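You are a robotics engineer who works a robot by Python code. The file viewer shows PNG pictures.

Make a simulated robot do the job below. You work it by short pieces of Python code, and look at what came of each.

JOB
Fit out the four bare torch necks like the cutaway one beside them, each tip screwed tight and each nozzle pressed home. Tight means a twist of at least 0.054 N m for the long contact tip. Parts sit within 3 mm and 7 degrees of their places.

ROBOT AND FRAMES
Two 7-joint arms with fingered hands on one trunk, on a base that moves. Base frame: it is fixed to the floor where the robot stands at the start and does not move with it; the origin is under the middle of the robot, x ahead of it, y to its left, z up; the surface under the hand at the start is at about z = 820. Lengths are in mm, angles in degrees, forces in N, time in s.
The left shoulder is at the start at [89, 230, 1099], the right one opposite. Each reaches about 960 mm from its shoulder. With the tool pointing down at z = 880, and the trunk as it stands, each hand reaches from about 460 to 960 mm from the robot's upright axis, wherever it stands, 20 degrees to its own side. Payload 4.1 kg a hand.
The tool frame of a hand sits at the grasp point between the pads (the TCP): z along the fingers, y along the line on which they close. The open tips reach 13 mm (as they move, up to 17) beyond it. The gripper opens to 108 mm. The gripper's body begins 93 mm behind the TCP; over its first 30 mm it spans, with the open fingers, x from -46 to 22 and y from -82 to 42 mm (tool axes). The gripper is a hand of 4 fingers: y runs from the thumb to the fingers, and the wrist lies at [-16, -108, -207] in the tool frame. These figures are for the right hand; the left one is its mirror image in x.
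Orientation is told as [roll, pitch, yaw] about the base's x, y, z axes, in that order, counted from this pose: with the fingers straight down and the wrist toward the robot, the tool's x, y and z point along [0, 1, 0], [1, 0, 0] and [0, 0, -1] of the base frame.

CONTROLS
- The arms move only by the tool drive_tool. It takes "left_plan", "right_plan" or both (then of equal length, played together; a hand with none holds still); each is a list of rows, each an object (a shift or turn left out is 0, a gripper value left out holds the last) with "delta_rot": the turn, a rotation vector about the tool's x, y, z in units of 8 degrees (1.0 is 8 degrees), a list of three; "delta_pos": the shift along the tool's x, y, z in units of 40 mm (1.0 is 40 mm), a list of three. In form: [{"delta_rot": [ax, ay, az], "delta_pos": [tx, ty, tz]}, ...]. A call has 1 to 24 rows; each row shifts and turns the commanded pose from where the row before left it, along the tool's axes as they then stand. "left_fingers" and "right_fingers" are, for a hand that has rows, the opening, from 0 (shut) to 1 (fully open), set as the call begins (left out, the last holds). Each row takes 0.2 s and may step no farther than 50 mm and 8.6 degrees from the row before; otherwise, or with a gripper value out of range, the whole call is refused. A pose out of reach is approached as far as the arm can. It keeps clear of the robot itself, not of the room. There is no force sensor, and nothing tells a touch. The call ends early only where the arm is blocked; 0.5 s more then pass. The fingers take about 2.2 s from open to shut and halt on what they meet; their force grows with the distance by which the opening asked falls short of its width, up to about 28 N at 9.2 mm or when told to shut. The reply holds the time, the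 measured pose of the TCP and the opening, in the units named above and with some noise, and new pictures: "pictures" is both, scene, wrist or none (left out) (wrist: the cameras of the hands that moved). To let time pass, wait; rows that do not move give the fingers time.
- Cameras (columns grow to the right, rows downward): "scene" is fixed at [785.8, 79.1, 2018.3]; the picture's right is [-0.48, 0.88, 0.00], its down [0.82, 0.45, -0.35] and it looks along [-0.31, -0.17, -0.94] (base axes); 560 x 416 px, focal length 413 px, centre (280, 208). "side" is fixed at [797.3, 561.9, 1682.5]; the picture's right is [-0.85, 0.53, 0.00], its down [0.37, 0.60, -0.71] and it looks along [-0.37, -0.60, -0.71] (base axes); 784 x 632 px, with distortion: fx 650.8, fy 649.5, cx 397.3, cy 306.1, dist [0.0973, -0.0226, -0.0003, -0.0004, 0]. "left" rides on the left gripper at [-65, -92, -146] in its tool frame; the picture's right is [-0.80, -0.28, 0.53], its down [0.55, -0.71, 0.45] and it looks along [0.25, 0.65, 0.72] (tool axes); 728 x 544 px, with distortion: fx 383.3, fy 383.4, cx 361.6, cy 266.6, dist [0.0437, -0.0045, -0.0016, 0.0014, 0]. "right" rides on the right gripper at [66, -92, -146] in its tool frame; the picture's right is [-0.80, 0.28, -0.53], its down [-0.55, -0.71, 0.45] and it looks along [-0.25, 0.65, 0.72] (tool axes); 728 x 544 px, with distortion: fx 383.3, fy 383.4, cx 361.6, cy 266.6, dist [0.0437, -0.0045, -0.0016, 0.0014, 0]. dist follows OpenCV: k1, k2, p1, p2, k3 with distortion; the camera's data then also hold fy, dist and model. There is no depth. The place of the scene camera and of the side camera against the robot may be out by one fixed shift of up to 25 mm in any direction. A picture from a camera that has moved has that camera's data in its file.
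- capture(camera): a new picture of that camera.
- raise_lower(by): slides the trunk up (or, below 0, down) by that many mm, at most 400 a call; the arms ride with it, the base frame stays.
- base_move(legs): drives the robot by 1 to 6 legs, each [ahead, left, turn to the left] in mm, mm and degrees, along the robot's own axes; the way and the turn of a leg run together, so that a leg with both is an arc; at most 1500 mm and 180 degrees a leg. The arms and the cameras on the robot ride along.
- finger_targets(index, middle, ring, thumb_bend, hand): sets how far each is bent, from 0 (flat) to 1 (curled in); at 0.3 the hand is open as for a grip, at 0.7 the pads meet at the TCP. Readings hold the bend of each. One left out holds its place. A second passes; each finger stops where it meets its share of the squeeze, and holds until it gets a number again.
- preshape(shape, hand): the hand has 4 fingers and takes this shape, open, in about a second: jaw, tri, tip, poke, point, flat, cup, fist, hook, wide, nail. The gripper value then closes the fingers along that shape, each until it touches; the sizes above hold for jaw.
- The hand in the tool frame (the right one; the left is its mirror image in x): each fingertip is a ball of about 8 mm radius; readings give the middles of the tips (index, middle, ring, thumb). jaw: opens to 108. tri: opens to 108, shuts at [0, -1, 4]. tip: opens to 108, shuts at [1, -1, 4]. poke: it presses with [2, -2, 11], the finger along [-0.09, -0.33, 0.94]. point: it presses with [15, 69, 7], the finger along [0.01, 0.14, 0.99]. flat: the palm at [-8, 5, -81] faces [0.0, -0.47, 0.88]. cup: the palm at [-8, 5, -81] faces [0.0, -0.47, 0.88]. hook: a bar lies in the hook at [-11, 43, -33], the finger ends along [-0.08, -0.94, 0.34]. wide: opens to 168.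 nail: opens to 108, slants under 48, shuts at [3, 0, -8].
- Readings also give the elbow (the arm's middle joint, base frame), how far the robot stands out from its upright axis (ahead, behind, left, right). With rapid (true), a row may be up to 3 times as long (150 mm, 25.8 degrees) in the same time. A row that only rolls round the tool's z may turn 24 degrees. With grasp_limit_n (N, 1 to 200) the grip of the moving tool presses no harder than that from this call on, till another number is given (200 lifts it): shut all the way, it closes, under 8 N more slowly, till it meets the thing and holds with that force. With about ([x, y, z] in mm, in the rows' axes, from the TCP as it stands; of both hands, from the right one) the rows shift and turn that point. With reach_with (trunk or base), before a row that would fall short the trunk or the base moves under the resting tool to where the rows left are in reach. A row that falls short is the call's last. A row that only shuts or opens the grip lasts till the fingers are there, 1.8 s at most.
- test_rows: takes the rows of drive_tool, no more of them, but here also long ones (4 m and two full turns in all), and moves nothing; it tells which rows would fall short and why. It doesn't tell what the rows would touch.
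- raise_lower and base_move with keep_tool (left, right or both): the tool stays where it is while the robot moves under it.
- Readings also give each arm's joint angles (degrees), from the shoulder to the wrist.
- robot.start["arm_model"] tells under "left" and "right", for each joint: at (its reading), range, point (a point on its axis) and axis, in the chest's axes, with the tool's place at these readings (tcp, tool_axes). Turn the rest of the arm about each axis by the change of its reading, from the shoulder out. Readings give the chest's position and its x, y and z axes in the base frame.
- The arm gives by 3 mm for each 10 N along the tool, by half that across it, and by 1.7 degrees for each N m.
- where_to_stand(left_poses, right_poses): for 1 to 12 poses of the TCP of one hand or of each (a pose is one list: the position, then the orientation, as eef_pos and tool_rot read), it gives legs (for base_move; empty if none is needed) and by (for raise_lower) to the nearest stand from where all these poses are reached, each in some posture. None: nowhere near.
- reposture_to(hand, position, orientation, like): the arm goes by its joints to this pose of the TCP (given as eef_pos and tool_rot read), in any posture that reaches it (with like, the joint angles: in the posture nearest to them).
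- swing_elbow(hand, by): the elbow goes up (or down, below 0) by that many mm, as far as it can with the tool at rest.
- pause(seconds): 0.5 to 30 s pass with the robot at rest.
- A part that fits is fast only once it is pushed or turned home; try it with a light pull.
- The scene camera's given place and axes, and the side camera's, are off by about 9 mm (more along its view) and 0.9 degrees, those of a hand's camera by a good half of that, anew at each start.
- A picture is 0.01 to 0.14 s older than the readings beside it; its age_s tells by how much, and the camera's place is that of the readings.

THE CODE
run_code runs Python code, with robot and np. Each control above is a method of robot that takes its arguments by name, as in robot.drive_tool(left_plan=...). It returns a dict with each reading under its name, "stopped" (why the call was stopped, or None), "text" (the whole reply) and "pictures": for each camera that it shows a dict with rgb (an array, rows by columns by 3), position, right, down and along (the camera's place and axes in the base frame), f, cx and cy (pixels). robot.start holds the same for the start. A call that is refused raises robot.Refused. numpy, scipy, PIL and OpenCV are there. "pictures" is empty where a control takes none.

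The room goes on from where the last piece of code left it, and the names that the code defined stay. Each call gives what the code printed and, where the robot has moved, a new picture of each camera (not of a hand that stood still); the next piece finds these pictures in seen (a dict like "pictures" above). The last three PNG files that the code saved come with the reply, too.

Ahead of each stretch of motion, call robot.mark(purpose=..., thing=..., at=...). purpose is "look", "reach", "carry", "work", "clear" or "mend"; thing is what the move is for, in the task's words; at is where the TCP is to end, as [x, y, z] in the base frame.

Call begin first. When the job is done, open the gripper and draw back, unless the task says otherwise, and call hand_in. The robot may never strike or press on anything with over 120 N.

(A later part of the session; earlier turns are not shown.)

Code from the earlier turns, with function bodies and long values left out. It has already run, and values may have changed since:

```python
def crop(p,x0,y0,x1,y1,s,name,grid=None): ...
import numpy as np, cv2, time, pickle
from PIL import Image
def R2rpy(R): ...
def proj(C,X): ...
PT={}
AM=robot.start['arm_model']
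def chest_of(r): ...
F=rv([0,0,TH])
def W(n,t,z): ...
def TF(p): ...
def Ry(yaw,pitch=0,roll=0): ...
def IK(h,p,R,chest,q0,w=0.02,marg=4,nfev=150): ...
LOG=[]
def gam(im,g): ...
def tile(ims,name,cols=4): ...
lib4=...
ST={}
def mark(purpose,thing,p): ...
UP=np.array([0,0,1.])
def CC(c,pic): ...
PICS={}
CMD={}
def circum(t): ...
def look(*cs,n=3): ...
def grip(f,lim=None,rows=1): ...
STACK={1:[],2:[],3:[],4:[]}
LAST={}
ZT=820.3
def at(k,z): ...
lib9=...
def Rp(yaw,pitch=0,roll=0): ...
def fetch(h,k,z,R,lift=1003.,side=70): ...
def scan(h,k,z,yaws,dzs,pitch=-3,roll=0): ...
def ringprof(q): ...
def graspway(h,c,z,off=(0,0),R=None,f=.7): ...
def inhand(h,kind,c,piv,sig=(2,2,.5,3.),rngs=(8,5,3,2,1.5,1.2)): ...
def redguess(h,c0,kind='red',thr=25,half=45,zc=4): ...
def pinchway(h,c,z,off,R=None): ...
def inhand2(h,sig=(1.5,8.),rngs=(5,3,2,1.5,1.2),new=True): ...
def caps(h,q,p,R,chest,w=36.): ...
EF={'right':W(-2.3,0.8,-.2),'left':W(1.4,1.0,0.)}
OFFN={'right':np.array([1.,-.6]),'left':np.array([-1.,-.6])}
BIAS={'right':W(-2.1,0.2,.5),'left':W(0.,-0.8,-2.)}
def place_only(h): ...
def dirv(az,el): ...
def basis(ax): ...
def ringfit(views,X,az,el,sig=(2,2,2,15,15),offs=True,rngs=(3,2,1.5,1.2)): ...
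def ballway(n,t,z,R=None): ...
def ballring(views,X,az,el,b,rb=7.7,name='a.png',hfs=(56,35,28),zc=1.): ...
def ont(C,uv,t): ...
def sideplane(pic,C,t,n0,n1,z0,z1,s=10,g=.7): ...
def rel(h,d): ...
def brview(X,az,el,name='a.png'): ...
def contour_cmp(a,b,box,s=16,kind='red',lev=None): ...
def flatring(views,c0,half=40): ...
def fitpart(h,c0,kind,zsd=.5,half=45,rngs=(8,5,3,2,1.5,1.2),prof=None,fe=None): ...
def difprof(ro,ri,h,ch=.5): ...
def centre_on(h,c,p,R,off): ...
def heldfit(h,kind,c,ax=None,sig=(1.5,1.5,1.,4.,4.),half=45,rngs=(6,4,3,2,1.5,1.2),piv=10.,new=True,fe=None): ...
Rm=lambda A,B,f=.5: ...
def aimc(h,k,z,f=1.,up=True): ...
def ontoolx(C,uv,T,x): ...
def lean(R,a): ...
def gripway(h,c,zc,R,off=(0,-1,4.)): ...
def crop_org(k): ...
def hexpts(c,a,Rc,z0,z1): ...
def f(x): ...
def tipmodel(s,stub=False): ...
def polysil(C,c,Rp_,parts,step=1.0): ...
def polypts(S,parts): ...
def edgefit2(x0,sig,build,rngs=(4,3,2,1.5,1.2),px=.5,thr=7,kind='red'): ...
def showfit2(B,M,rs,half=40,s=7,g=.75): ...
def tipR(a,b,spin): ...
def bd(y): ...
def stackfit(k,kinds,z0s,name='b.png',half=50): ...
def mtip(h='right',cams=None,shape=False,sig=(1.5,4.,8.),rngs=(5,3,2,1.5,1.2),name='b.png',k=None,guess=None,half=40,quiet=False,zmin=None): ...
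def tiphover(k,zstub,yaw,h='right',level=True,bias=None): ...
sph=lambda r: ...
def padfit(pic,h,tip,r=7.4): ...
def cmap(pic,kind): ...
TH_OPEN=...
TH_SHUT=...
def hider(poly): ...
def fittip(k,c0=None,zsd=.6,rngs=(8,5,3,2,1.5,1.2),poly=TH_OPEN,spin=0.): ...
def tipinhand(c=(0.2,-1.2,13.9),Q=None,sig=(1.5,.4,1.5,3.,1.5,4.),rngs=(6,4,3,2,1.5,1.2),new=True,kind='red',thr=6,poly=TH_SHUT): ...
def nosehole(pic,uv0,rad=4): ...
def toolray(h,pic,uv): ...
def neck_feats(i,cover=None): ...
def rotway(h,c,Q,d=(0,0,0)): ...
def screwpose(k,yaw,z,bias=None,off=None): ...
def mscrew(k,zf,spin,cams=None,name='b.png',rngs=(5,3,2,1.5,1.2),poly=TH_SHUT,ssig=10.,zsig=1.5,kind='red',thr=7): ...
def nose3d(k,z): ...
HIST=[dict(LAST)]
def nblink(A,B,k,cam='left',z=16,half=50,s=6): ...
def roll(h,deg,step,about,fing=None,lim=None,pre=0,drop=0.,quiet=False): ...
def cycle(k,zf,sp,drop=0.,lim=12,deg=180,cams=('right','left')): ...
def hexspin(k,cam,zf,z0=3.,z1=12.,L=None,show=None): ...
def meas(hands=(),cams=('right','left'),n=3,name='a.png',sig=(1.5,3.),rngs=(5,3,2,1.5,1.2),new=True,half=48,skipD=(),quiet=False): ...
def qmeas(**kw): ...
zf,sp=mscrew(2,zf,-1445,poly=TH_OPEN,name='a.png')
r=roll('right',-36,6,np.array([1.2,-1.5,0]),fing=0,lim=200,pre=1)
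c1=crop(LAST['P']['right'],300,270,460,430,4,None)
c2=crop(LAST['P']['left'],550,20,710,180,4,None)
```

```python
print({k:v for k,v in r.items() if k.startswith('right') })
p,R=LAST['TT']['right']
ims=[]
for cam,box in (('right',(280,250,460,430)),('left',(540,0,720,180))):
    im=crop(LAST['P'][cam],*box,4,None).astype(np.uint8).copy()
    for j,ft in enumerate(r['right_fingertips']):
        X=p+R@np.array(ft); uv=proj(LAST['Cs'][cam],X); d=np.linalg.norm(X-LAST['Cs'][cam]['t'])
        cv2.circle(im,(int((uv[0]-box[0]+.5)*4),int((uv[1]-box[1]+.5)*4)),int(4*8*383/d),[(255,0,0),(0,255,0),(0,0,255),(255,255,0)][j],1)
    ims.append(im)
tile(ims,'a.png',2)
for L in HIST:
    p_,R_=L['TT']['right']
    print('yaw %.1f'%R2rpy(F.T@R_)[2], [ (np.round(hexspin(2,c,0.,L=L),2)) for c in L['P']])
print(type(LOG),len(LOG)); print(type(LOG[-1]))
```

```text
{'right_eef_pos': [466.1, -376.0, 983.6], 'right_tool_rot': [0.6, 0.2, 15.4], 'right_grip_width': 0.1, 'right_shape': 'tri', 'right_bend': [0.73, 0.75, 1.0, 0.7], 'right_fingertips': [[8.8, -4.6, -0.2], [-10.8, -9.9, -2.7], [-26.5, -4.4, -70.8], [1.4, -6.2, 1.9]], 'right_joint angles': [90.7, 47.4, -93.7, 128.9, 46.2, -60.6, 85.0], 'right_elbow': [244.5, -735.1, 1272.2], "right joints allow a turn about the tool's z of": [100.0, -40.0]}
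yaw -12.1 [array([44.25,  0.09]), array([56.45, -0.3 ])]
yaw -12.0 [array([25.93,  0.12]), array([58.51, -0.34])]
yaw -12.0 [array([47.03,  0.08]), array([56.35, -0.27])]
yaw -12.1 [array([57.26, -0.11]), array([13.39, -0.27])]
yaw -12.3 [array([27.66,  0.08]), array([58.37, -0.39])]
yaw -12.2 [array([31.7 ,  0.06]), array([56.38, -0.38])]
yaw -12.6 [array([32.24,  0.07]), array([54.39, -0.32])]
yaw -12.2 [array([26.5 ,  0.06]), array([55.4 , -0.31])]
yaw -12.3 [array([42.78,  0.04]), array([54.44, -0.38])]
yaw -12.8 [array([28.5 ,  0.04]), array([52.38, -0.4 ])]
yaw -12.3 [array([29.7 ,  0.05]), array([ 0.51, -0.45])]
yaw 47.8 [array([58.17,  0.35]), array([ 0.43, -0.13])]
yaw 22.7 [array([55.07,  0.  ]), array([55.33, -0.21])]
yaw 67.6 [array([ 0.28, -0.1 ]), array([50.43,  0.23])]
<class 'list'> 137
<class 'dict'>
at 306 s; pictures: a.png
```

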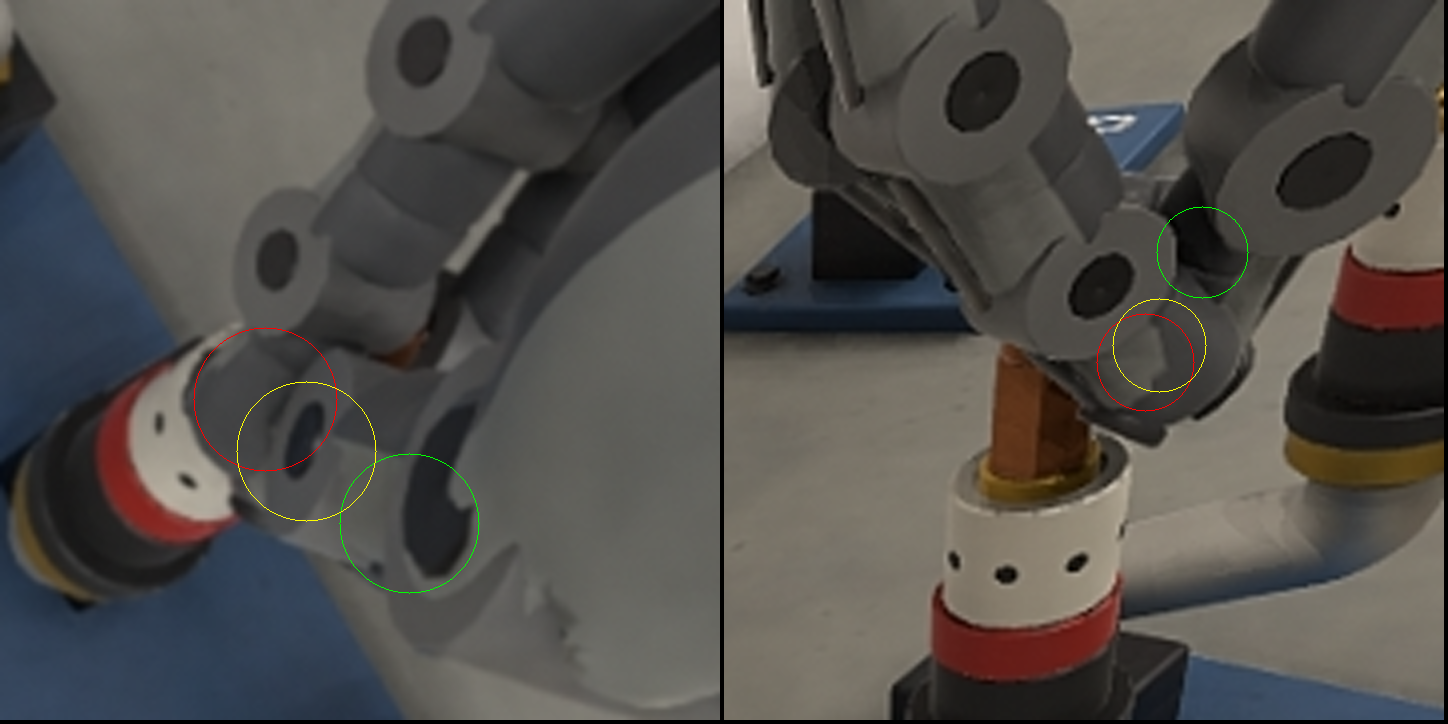

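```python
Lsplay=dict(LAST); rsplay=r
r=grip({'right':0.2})
qmeas(); z2,s2=mscrew(2,zf,sp,name='b.png',poly=TH_OPEN,ssig=20.)
print(hexspin(2,'left',0.),hexspin(2,'right',0.))
ims=[]
for L in HIST+[dict(LAST)]:
    ims.append(crop(L['P']['left'],600,45,660,135,4,None))
tile(ims,'a.png',8)
for i in range(-32,0):
    g=LOG[i]
    print(i,g.get('time_s'),g.get('right_tool_rot'),g.get('right_grip_width'),g.get('right_shape'),g.get('right_fingertips',[0]*4)[0],g.get('right_fingertips',[0]*4)[3],np.round(TF(np.array(g['right_eef_pos'])),1))
```

```text
right w 21.7 tips [[10.0, 18.4, 6.1], [-8.3, 17.5, 3.8], [-26.6, -8.0, -60.1], [-1.2, -19.8, 2.5]] circum (array([1.73, 0.08]), np.float64(20.09774341631973)) err [-0.32  0.5   1.74] t 308.5 None
N2 tip: foot z 0.01 xy [ 0.11 -0.  ] tilt [-0.03  0.28] spin -1443.4 flat-yaw -5.1 | foot in tool [ 1.69 -2.   13.84] sd z 0.07 spin 0.8 [(0, 66, 60), (1, 92, 91)]
(np.float64(50.48235335049742), np.float64(0.18948279486762154)) (np.float64(57.496454991984564), np.float64(-0.10056847996181911))
-32 217.4 [-0.4, 0.0, 145.5] 8.1 tip [0.6, 11.8, 3.3] [0.1, -12.2, 3.5] [ 557.2 -225.8 1006. ]
-31 219.1 [1.0, -1.7, 145.5] 8.1 tip [0.6, 11.8, 3.3] [0.1, -12.2, 3.5] [ 557.1 -224.7  993.1]
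-30 219.9 [1.0, -1.7, 145.5] 8.1 tip [0.6, 11.8, 3.3] [0.1, -12.2, 3.5] [ 557.2 -225.3  991.2]
-29 221.8 [1.0, -1.6, 145.5] 7.4 tip [0.4, 9.9, 3.8] [0.1, -12.2, 3.5] [ 556.9 -226.4  989.5]
-28 224.7 [0.1, -0.1, 103.6] 8.2 tip [0.4, 9.9, 3.8] [0.1, -12.2, 3.5] [ 556.2 -224.1  988.5]
-27 227.4 [0.4, -0.2, 43.5] 8.2 tip [1.3, 8.6, 4.1] [0.5, -13.2, 3.2] [ 557.2 -223.1  988.1]
-26 230.3 [0.4, -0.1, -28.7] 7.2 tip [1.0, 11.0, 5.0] [0.2, -11.9, 3.0] [ 557.6 -224.3  988.3]
-25 232.6 [0.1, -0.1, -28.5] 6.7 tip [1.0, 11.0, 5.0] [0.2, -11.9, 3.0] [ 556.7 -224.7  989.1]
-24 233.3 [0.1, 0.0, -28.5] 6.6 tip [1.0, 11.0, 5.0] [0.2, -11.9, 3.0] [ 556.5 -224.9  989.4]
-23 234.0 [0.1, 0.0, -28.5] 6.6 tip [1.0, 11.0, 5.0] [0.2, -11.9, 3.0] [ 557.9 -225.5  991.7]
-22 236.0 [0.0, -0.1, -28.5] 21.7 tip [0.0, 18.1, 4.5] [-1.0, -19.9, 3.2] [ 558.  -226.2  987.6]
-21 238.7 [-0.3, -0.1, 151.3] 21.7 tip [0.0, 18.1, 4.5] [-1.0, -19.9, 3.2] [ 555.8 -224.5  989. ]
-20 243.0 [0.2, 0.0, -28.7] 6.1 tip [1.4, 8.7, 3.8] [-0.5, -11.7, 2.8] [ 559.2 -224.8  988.7]
-19 247.1 [-0.1, -0.1, 151.1] 22.0 tip [-0.1, 18.3, 4.3] [-0.7, -19.8, 2.6] [ 556.1 -224.6  989.1]
-18 251.6 [0.2, 0.2, -28.5] 6.2 tip [2.2, 9.5, 3.7] [-0.2, -11.9, 3.1] [ 558.7 -224.8  988. ]
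-17 255.5 [-0.3, -0.3, 151.4] 23.8 tip [-0.1, 18.6, 3.7] [-1.8, -20.3, 3.3] [ 555.8 -224.8  987.9]
-16 260.2 [0.1, 0.2, -29.0] 6.5 tip [0.9, 8.9, 3.5] [1.0, -11.2, 2.6] [ 558.7 -225.8  987.2]
-15 264.4 [-0.6, -0.3, 151.3] 22.0 tip [-0.2, 19.0, 5.3] [-0.6, -19.9, 2.5] [ 555.1 -224.3  986.8]
-14 268.9 [0.4, 0.3, -28.6] 4.3 tip [1.2, 7.3, 4.7] [-0.6, -12.8, 2.9] [ 558.8 -224.3  985.4]
-13 272.8 [-0.5, -0.2, 151.2] 23.4 tip [0.6, 19.3, 3.6] [-1.7, -19.7, 3.1] [ 555.8 -225.   986.1]
-12 277.6 [0.2, 0.0, -28.7] 7.1 tip [1.9, 9.1, 4.1] [0.6, -11.7, 2.7] [ 559.3 -225.1  985.8]
-11 281.8 [-0.3, -0.1, 151.0] 21.7 tip [0.2, 18.2, 3.7] [-1.2, -20.4, 3.4] [ 557.1 -225.9  984.6]
-10 286.4 [0.2, -0.1, -29.3] 6.1 tip [1.9, 9.0, 3.8] [1.3, -10.6, 2.7] [ 557.  -225.8  985.6]
-9 290.4 [-0.4, -0.5, 151.1] 23.3 tip [0.9, 18.6, 3.5] [-1.4, -20.2, 3.4] [ 555.9 -222.3  984.9]
-8 294.8 [0.3, 0.4, -28.7] 5.4 tip [1.7, 8.4, 3.5] [0.3, -12.1, 3.0] [ 557.7 -225.5  985.4]
-7 297.5 [0.2, -0.3, 31.2] 22.5 tip [-0.5, 18.2, 3.9] [-1.0, -19.4, 3.7] [ 558.4 -223.9  984. ]
-6 300.2 [0.7, -0.1, 6.2] 5.8 tip [2.2, 6.2, 2.6] [1.0, -10.1, 1.7] [ 556.2 -220.9  984.7]
-5 301.1 [0.2, -0.2, 6.1] 102.5 tri [8.4, 58.2, 5.0] [-6.9, -55.7, 3.5] [ 559.6 -226.6  984.7]
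-4 302.8 [0.0, 0.0, 51.1] 27.9 tri [9.4, 21.8, 3.7] [-1.4, -22.2, 2.5] [ 559.5 -224.2  986.5]
-3 304.3 [0.1, 0.0, 51.0] 3.7 tri [9.5, 7.6, 4.6] [0.8, -11.8, 3.6] [ 558.3 -225.2  985.5]
-2 306.4 [0.6, 0.2, 15.4] 0.1 tri [8.8, -4.6, -0.2] [1.4, -6.2, 1.9] [ 553.6 -228.5  983.6]
-1 308.5 [0.1, 0.0, 15.2] 21.7 tri [10.0, 18.4, 6.1] [-1.2, -19.8, 2.5] [ 559.6 -225.4  986. ]
at 309 s; pictures: scene, right, side, b.png, a.png
```

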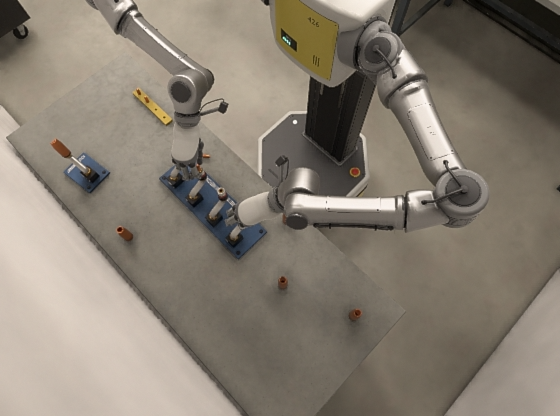

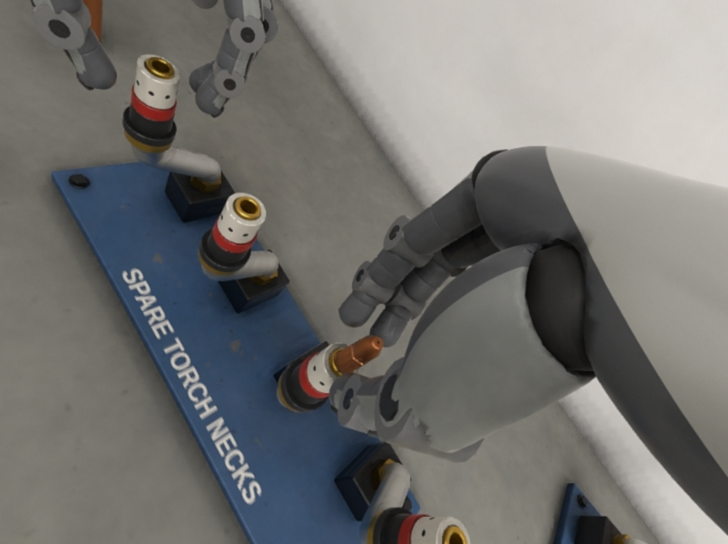

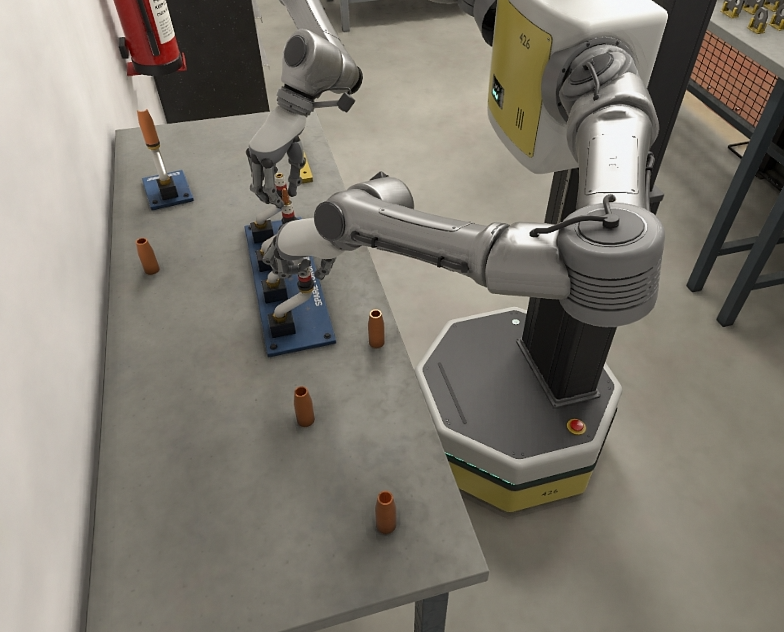

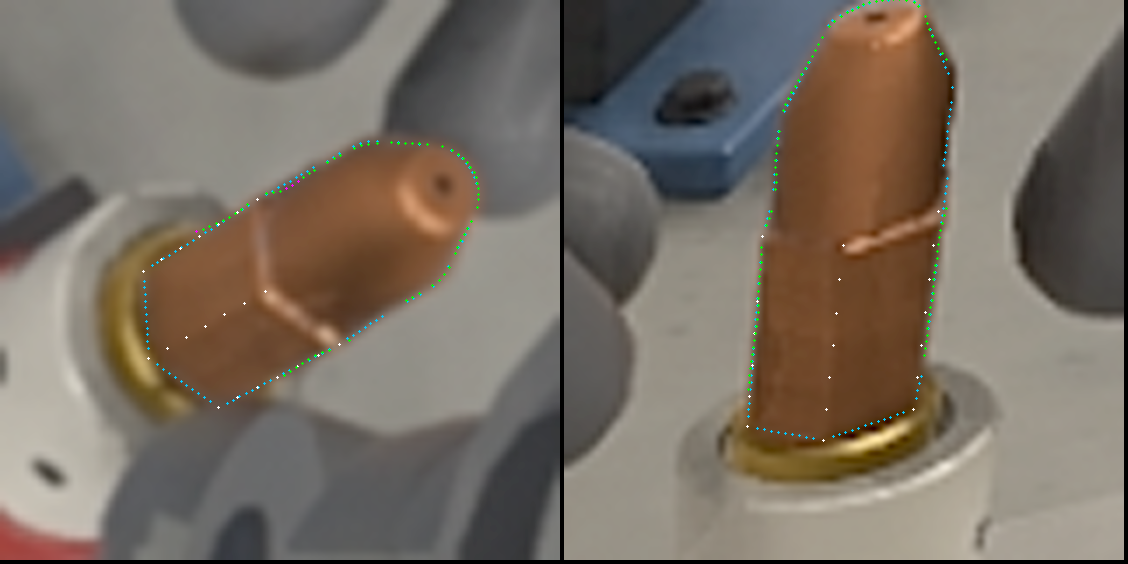

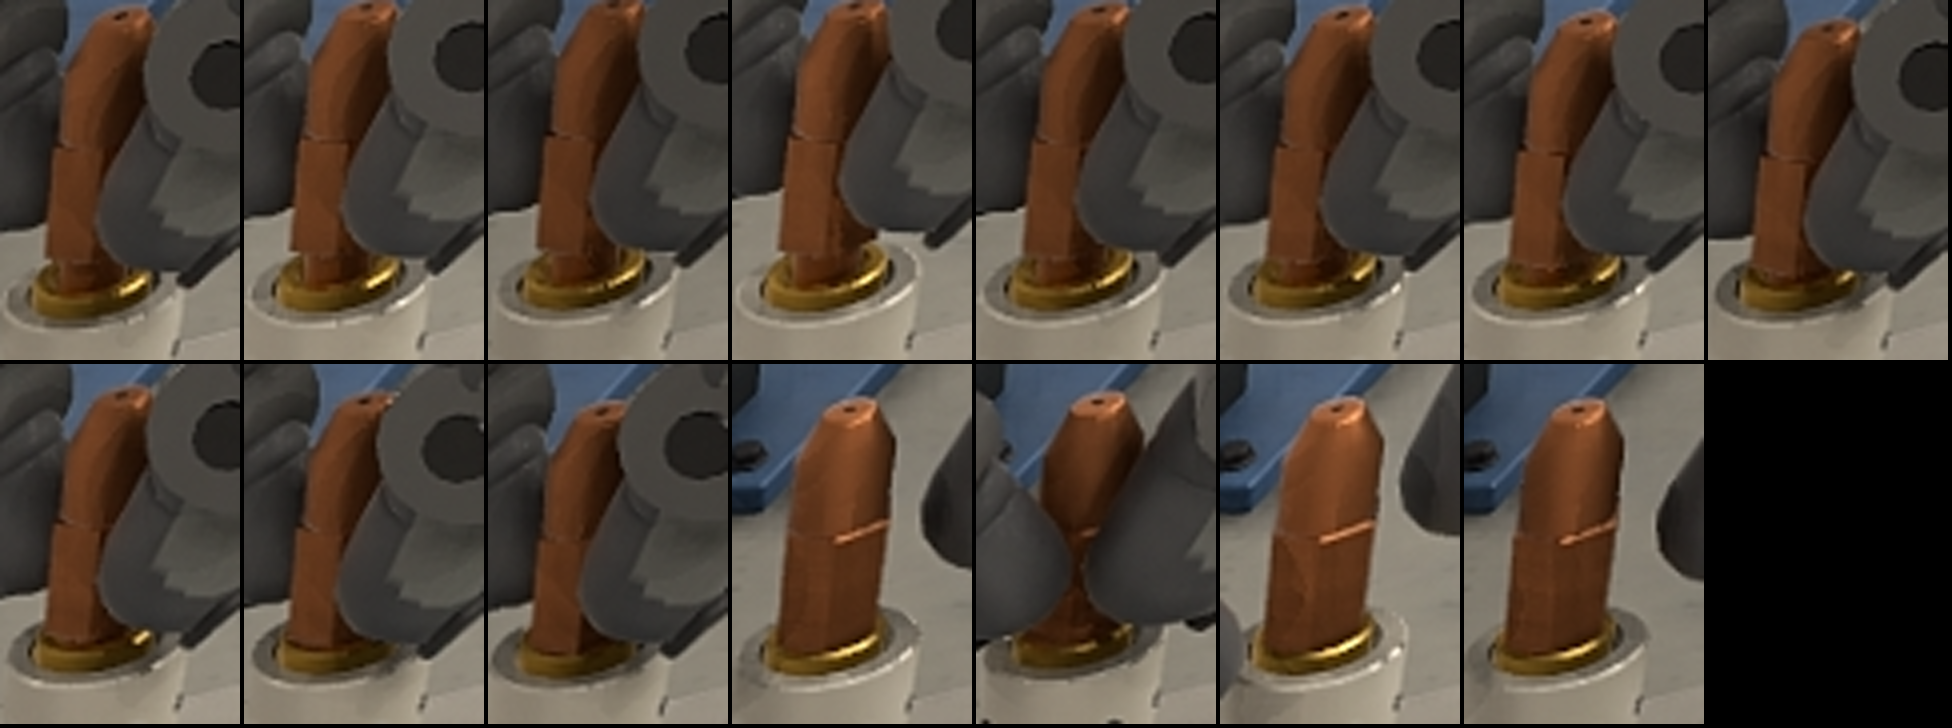

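```python
ims=[crop(HIST[i]['P']['right'],310,230,450,430,4,None,grid=20) for i in (0,8,9,10,12)]+[crop(Lsplay['P']['right'],310,230,450,430,4,None,grid=20)]
tile(ims,'a.png',3)
ims=[crop(HIST[i]['P']['left'],540,0,720,160,4,None,grid=20) for i in (9,10,12,11)]
tile(ims,'b.png',2)
for i in (0,8,9,10,11,12,13):
    p_,R_=HIST[i]['TT']['right']; print(i,'foot in tool',R_.T@(PT['N2']-p_))
```

```text
0 foot in tool [-0.13 -1.36 15.75]
8 foot in tool [ 0.13 -1.73 14.37]
9 foot in tool [ 0.12 -1.67 13.25]
10 foot in tool [ 0.47 -1.81 13.63]
11 foot in tool [ 0.94 -2.28 13.09]
12 foot in tool [-3.54 -1.59 12.64]
13 foot in tool [ 1.51 -1.84 13.35]
at 309 s; pictures: a.png, b.png
```

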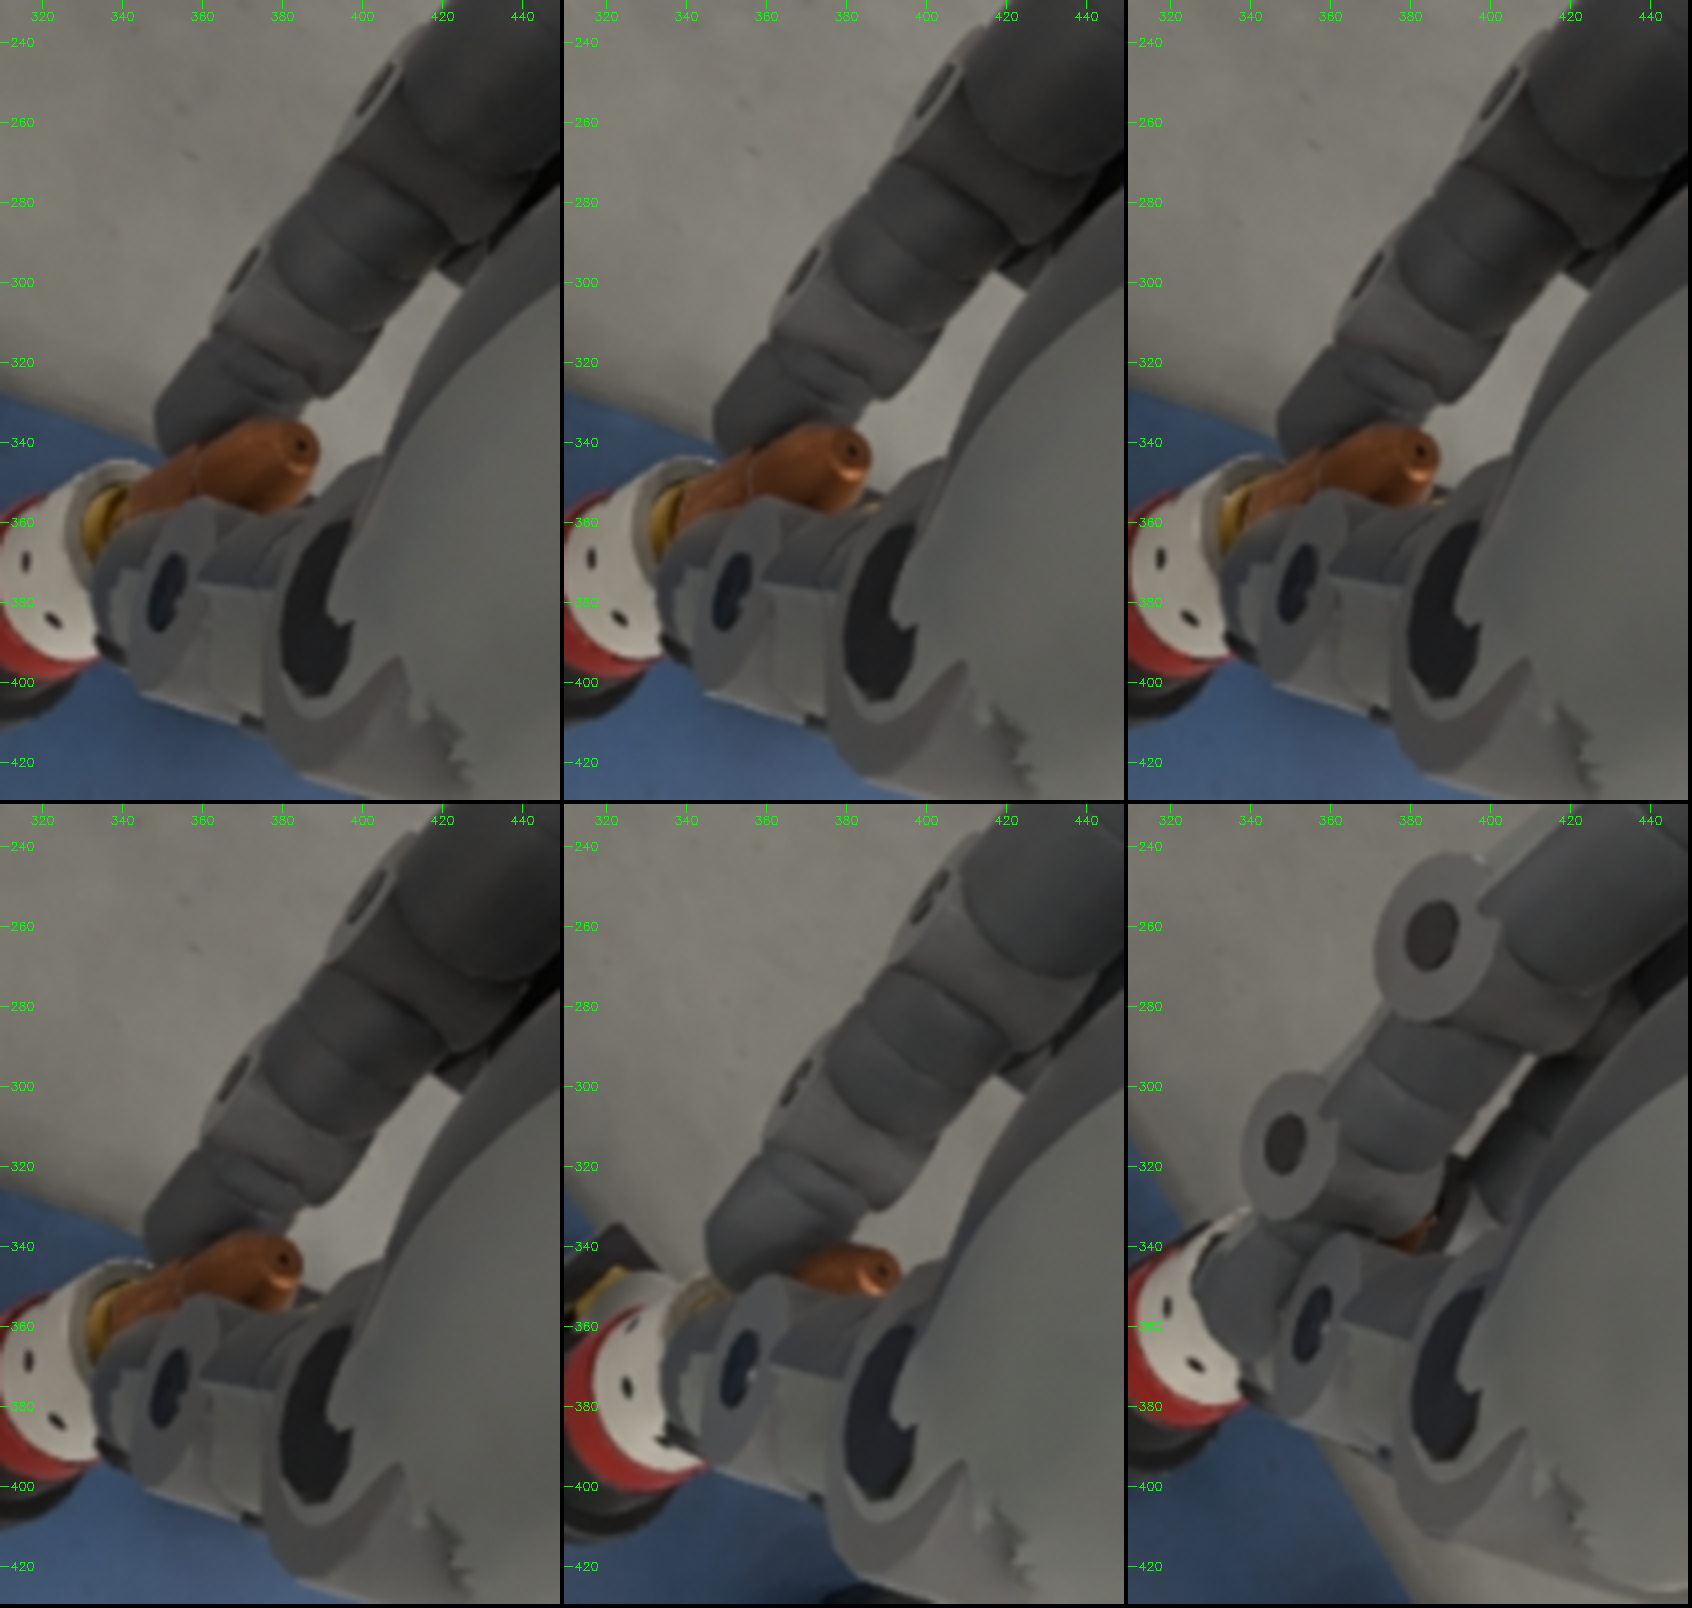

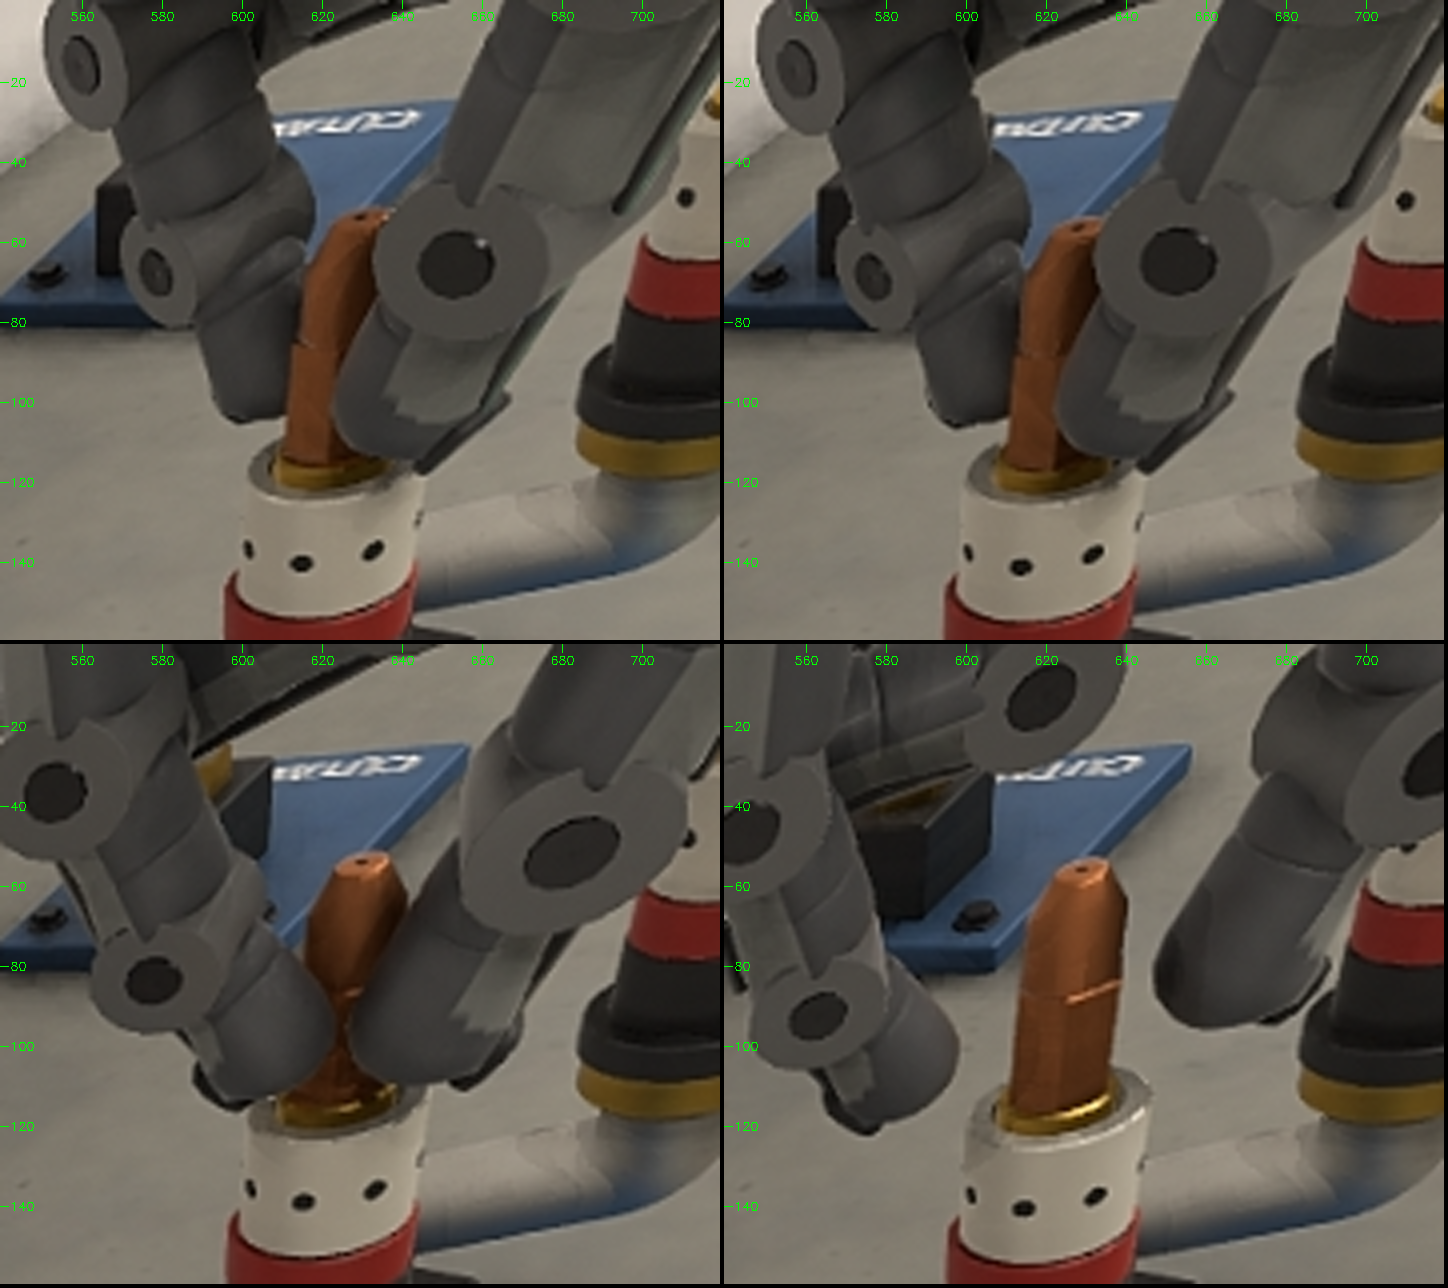

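```python
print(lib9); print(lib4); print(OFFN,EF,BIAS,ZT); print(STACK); print({k:np.round(TF(v),1) for k,v in PT.items() if len(v)==3})
```

```text
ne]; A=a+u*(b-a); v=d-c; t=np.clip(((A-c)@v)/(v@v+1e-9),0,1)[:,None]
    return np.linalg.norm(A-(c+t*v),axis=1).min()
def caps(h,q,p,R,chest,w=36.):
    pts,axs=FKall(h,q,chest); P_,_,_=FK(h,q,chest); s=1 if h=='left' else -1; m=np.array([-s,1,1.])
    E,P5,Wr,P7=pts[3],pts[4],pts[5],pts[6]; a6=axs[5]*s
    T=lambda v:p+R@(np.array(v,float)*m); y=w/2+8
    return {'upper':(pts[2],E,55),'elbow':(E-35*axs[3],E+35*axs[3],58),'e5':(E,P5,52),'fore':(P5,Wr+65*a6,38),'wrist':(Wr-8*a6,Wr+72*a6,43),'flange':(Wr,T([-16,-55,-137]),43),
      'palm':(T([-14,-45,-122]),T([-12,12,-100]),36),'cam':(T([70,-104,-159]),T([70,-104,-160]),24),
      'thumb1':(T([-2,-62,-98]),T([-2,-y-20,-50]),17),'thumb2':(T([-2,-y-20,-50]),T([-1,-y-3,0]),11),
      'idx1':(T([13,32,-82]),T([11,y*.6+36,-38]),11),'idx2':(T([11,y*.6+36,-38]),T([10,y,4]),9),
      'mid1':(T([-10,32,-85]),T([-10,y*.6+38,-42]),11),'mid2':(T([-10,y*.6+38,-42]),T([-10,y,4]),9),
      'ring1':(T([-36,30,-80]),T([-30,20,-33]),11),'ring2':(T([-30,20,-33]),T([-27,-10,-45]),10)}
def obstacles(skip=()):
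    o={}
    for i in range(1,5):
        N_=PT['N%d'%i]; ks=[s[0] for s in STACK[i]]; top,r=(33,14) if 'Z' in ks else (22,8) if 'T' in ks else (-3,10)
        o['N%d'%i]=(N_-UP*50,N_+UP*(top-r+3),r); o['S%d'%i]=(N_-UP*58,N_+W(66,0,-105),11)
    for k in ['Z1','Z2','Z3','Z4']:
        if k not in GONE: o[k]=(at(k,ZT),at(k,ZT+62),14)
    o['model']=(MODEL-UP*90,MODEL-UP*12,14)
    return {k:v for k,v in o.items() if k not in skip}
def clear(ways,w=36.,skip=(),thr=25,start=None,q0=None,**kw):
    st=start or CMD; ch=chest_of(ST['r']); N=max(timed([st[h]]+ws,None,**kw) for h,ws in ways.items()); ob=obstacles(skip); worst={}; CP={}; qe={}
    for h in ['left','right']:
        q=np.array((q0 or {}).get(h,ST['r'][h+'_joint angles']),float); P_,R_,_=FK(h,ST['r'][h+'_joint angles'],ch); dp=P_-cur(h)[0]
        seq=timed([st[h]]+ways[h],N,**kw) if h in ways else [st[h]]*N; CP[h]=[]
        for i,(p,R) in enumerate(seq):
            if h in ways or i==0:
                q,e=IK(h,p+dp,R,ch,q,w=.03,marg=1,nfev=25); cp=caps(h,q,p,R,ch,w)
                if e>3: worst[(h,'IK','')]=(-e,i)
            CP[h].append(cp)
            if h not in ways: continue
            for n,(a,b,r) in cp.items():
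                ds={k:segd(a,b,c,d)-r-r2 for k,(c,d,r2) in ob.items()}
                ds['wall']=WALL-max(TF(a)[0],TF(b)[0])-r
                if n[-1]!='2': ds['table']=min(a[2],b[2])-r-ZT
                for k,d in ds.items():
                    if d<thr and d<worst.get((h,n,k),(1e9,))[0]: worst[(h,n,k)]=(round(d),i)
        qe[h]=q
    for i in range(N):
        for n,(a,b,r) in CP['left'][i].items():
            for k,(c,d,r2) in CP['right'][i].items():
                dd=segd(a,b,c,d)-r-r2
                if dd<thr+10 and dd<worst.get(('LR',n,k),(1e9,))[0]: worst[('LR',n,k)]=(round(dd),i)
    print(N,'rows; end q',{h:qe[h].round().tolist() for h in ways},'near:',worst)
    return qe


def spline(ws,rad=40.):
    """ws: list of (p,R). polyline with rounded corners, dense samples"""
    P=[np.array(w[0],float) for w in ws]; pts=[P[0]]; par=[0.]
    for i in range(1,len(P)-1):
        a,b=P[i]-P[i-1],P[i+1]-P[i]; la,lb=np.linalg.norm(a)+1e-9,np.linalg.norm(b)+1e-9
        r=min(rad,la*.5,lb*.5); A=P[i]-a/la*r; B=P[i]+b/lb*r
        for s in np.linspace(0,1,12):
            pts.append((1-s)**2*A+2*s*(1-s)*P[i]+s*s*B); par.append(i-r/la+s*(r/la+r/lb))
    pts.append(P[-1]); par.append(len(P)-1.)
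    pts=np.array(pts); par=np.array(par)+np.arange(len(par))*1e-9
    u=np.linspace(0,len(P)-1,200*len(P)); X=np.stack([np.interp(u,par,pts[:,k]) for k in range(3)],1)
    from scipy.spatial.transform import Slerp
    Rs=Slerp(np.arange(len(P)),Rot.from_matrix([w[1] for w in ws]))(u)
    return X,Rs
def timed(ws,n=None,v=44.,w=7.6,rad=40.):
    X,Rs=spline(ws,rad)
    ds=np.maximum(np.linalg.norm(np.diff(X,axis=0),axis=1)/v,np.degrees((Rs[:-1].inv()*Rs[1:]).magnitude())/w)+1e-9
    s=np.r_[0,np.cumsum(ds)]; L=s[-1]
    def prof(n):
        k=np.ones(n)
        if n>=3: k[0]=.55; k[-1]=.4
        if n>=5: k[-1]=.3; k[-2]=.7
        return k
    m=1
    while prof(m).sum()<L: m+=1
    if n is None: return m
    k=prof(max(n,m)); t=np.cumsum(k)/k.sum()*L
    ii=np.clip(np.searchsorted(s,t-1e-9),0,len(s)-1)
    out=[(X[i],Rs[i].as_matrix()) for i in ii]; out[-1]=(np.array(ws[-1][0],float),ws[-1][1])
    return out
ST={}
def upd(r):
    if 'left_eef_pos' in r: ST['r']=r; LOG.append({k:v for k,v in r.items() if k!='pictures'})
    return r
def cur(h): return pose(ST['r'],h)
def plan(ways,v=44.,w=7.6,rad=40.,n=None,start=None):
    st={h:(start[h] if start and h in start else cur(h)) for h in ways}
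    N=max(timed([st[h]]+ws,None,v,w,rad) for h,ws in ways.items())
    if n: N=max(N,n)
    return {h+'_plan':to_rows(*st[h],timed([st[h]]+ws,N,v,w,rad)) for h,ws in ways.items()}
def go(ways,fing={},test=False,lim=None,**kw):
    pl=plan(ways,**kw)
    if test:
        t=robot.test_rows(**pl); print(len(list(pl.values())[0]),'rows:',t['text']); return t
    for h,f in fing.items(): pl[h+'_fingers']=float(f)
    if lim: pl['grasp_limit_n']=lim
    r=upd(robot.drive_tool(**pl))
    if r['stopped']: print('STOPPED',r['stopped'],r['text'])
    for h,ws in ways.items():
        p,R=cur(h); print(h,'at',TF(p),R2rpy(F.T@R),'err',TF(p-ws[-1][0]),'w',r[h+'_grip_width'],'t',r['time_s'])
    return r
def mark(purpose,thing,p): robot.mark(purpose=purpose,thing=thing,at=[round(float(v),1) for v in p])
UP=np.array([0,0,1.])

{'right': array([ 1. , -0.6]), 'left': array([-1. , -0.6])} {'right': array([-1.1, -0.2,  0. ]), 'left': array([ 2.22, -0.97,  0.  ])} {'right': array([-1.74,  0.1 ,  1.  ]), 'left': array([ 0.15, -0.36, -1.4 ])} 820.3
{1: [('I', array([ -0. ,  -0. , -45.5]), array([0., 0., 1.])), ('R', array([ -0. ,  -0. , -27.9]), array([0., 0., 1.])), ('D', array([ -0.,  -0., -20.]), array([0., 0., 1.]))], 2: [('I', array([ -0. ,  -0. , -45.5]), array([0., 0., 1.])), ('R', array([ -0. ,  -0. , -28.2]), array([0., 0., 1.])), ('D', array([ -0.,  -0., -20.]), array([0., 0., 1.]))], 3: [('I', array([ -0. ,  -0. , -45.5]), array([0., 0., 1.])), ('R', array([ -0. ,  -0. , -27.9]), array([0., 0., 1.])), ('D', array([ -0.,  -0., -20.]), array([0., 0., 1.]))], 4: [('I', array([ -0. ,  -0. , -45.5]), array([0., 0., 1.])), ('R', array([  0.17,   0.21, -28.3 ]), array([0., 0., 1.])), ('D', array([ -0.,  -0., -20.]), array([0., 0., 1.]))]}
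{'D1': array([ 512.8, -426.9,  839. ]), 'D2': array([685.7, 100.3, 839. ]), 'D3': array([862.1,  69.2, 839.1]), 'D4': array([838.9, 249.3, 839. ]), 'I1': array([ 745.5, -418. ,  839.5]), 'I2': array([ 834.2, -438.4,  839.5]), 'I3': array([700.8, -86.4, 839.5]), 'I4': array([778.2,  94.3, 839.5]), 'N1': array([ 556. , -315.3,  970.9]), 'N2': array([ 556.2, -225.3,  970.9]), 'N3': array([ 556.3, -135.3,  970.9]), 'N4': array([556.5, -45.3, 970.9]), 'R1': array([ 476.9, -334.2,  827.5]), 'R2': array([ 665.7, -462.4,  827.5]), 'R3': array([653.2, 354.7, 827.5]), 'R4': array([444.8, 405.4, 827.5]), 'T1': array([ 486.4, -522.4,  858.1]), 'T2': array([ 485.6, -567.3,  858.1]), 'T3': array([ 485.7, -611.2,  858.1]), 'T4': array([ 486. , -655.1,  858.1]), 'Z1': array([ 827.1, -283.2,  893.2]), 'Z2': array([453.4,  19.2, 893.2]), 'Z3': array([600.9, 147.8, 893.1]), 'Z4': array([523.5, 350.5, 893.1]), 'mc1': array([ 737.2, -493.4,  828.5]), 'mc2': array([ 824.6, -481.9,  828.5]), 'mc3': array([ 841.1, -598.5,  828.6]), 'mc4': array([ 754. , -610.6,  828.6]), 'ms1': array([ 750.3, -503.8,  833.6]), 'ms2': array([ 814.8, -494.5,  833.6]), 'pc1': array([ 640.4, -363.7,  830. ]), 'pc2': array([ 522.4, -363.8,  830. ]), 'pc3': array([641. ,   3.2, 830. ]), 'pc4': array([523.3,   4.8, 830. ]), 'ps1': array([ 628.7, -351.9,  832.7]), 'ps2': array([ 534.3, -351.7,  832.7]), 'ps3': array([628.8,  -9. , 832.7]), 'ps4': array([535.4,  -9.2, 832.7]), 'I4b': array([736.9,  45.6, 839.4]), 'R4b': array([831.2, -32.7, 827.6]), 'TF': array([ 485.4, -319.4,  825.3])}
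at 309 s; pictures: none, as the robot has not moved
```

```python
STACK[2].append(('T',np.zeros(3),UP))
ch=chest_of(ST['r']); print(AM['right']['range']); q_now=np.array(ST['r']['right_joint angles']); print(q_now, [k for k in ST['r'] if 'chest' in k], ST['r'].get('chest_position'))
def Rhor(head,tilt=90.):
    # tool z at heading 'head', tilted 'tilt' from straight down, index side (tool x) up
    hd=W(np.cos(np.radians(head)),np.sin(np.radians(head)),0); z=hd*np.sin(np.radians(tilt))-UP*np.cos(np.radians(tilt)); x=hd*np.cos(np.radians(tilt))+UP*np.sin(np.radians(tilt))
    return np.c_[x,np.cross(z,x),z]
print(np.round(F.T@Rhor(135,0),2),np.round(F.T@Ry(45),2))
for yaw in (25,45,60):
  for tl in (0,-15,-30):
    R=Rhor(yaw+90,tl); q,e=IK('right',at('TF',830),R,ch,q_now); print('pick',yaw,tl,q.round(),round(e,1))
for tl in (90,75,60):
  for hd in (140,120,100,80,60,40):
    q,e=IK('right',PT['N1']+UP*15,Rhor(hd,tl),ch,q_now); print('place',tl,hd,q.round(),round(e,1))
look('side','scene',n=4)
ims=[]
for c in ('side','scene'):
    uv=proj(CC(c,PICS[c]),PT['TF']).round().astype(int); print(c,uv); ims.append(crop(PICS[c],uv[0]-30,uv[1]-30,uv[0]+30,uv[1]+30,8,None))
tile(ims,'a.png',2)
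```

```text
[[-66.0, 170.0], [-23.0, 147.0], [-147.0, 147.0], [2.0, 144.0], [-164.0, 164.0], [-115.0, 115.0], [-172.0, 172.0]]
[ 90.8  47.1 -93.6 128.3  46.  -60.7  85.1] ['chest position', 'chest axes'] None
[[-0.71  0.71  0.  ]
 [ 0.71  0.71  0.  ]
 [ 0.    0.   -1.  ]] [[-0.71  0.71  0.  ]
 [ 0.71  0.71  0.  ]
 [ 0.    0.   -1.  ]]
pick 25 0 [  66.   53. -103.  134.   13.  -66.   95.] 0.0
pick 25 -15 [  74.   43. -111.  134.   16.  -83.   96.] 0.0
pick 25 -30 [  80.   33. -117.  133.   21.  -97.   98.] 0.0
pick 45 0 [  67.   57. -103.  132.   16.  -48.   75.] 0.0
pick 45 -15 [  72.   50. -110.  134.    8.  -66.   79.] 0.0
pick 45 -30 [  77.   41. -119.  134.    4.  -83.   81.] 0.0
pick 60 0 [  71.   58. -106.  129.   23.  -34.   60.] 0.0
pick 60 -15 [  71.   54. -110.  133.    7.  -51.   65.] 0.0
pick 60 -30 [  74.   47. -118.  134.   -4.  -69.   69.] 0.0
place 90 140 [  75.   51. -115.   83.   30.   69.  127.] 0.0
place 90 120 [  66.   61. -103.  103.   42.   44.  114.] 0.0
place 90 100 [ 33.  61. -60. 120.  61.  10.  86.] 0.0
place 90 80 [  4.  31. -28. 127.  26. -22.  95.] 0.0
place 90 60 [ -5.   6. -25. 129.  -2. -32.  95.] 0.0
place 90 40 [ 13.  31. -56. 122. -56. -65. 168.] 0.1
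place 75 140 [  83.   54. -121.   88.   27.   59.  121.] 0.0
place 75 120 [  75.   65. -109.  108.   41.   33.  109.] 0.0
place 75 100 [ 32.  62. -55. 124.  48.  -7.  94.] 0.0
place 75 80 [ 12.  41. -34. 131.  17. -34. 106.] 0.0
place 75 60 [  8.  29. -39. 133. -16. -51. 122.] 0.0
place 75 40 [ 35.  42. -75. 131. -35. -90. 167.] 0.0
place 60 140 [  92.   56. -127.   95.   26.   48.  115.] 0.0
place 60 120 [  85.   67. -115.  114.   43.   21.  102.] 0.0
place 60 100 [ 41.  66. -61. 128.  38. -19. 101.] 0.0
place 60 80 [ 27.  55. -49. 134.  11. -45. 120.] 0.0
place 60 60 [ 33.  51. -63. 138. -10. -71. 144.] 0.0
place 60 40 [  43.   42.  -75.  137.  -16. -102.  158.] 0.0
side [322 228]
scene [205 156]
at 309 s; pictures: a.png
```

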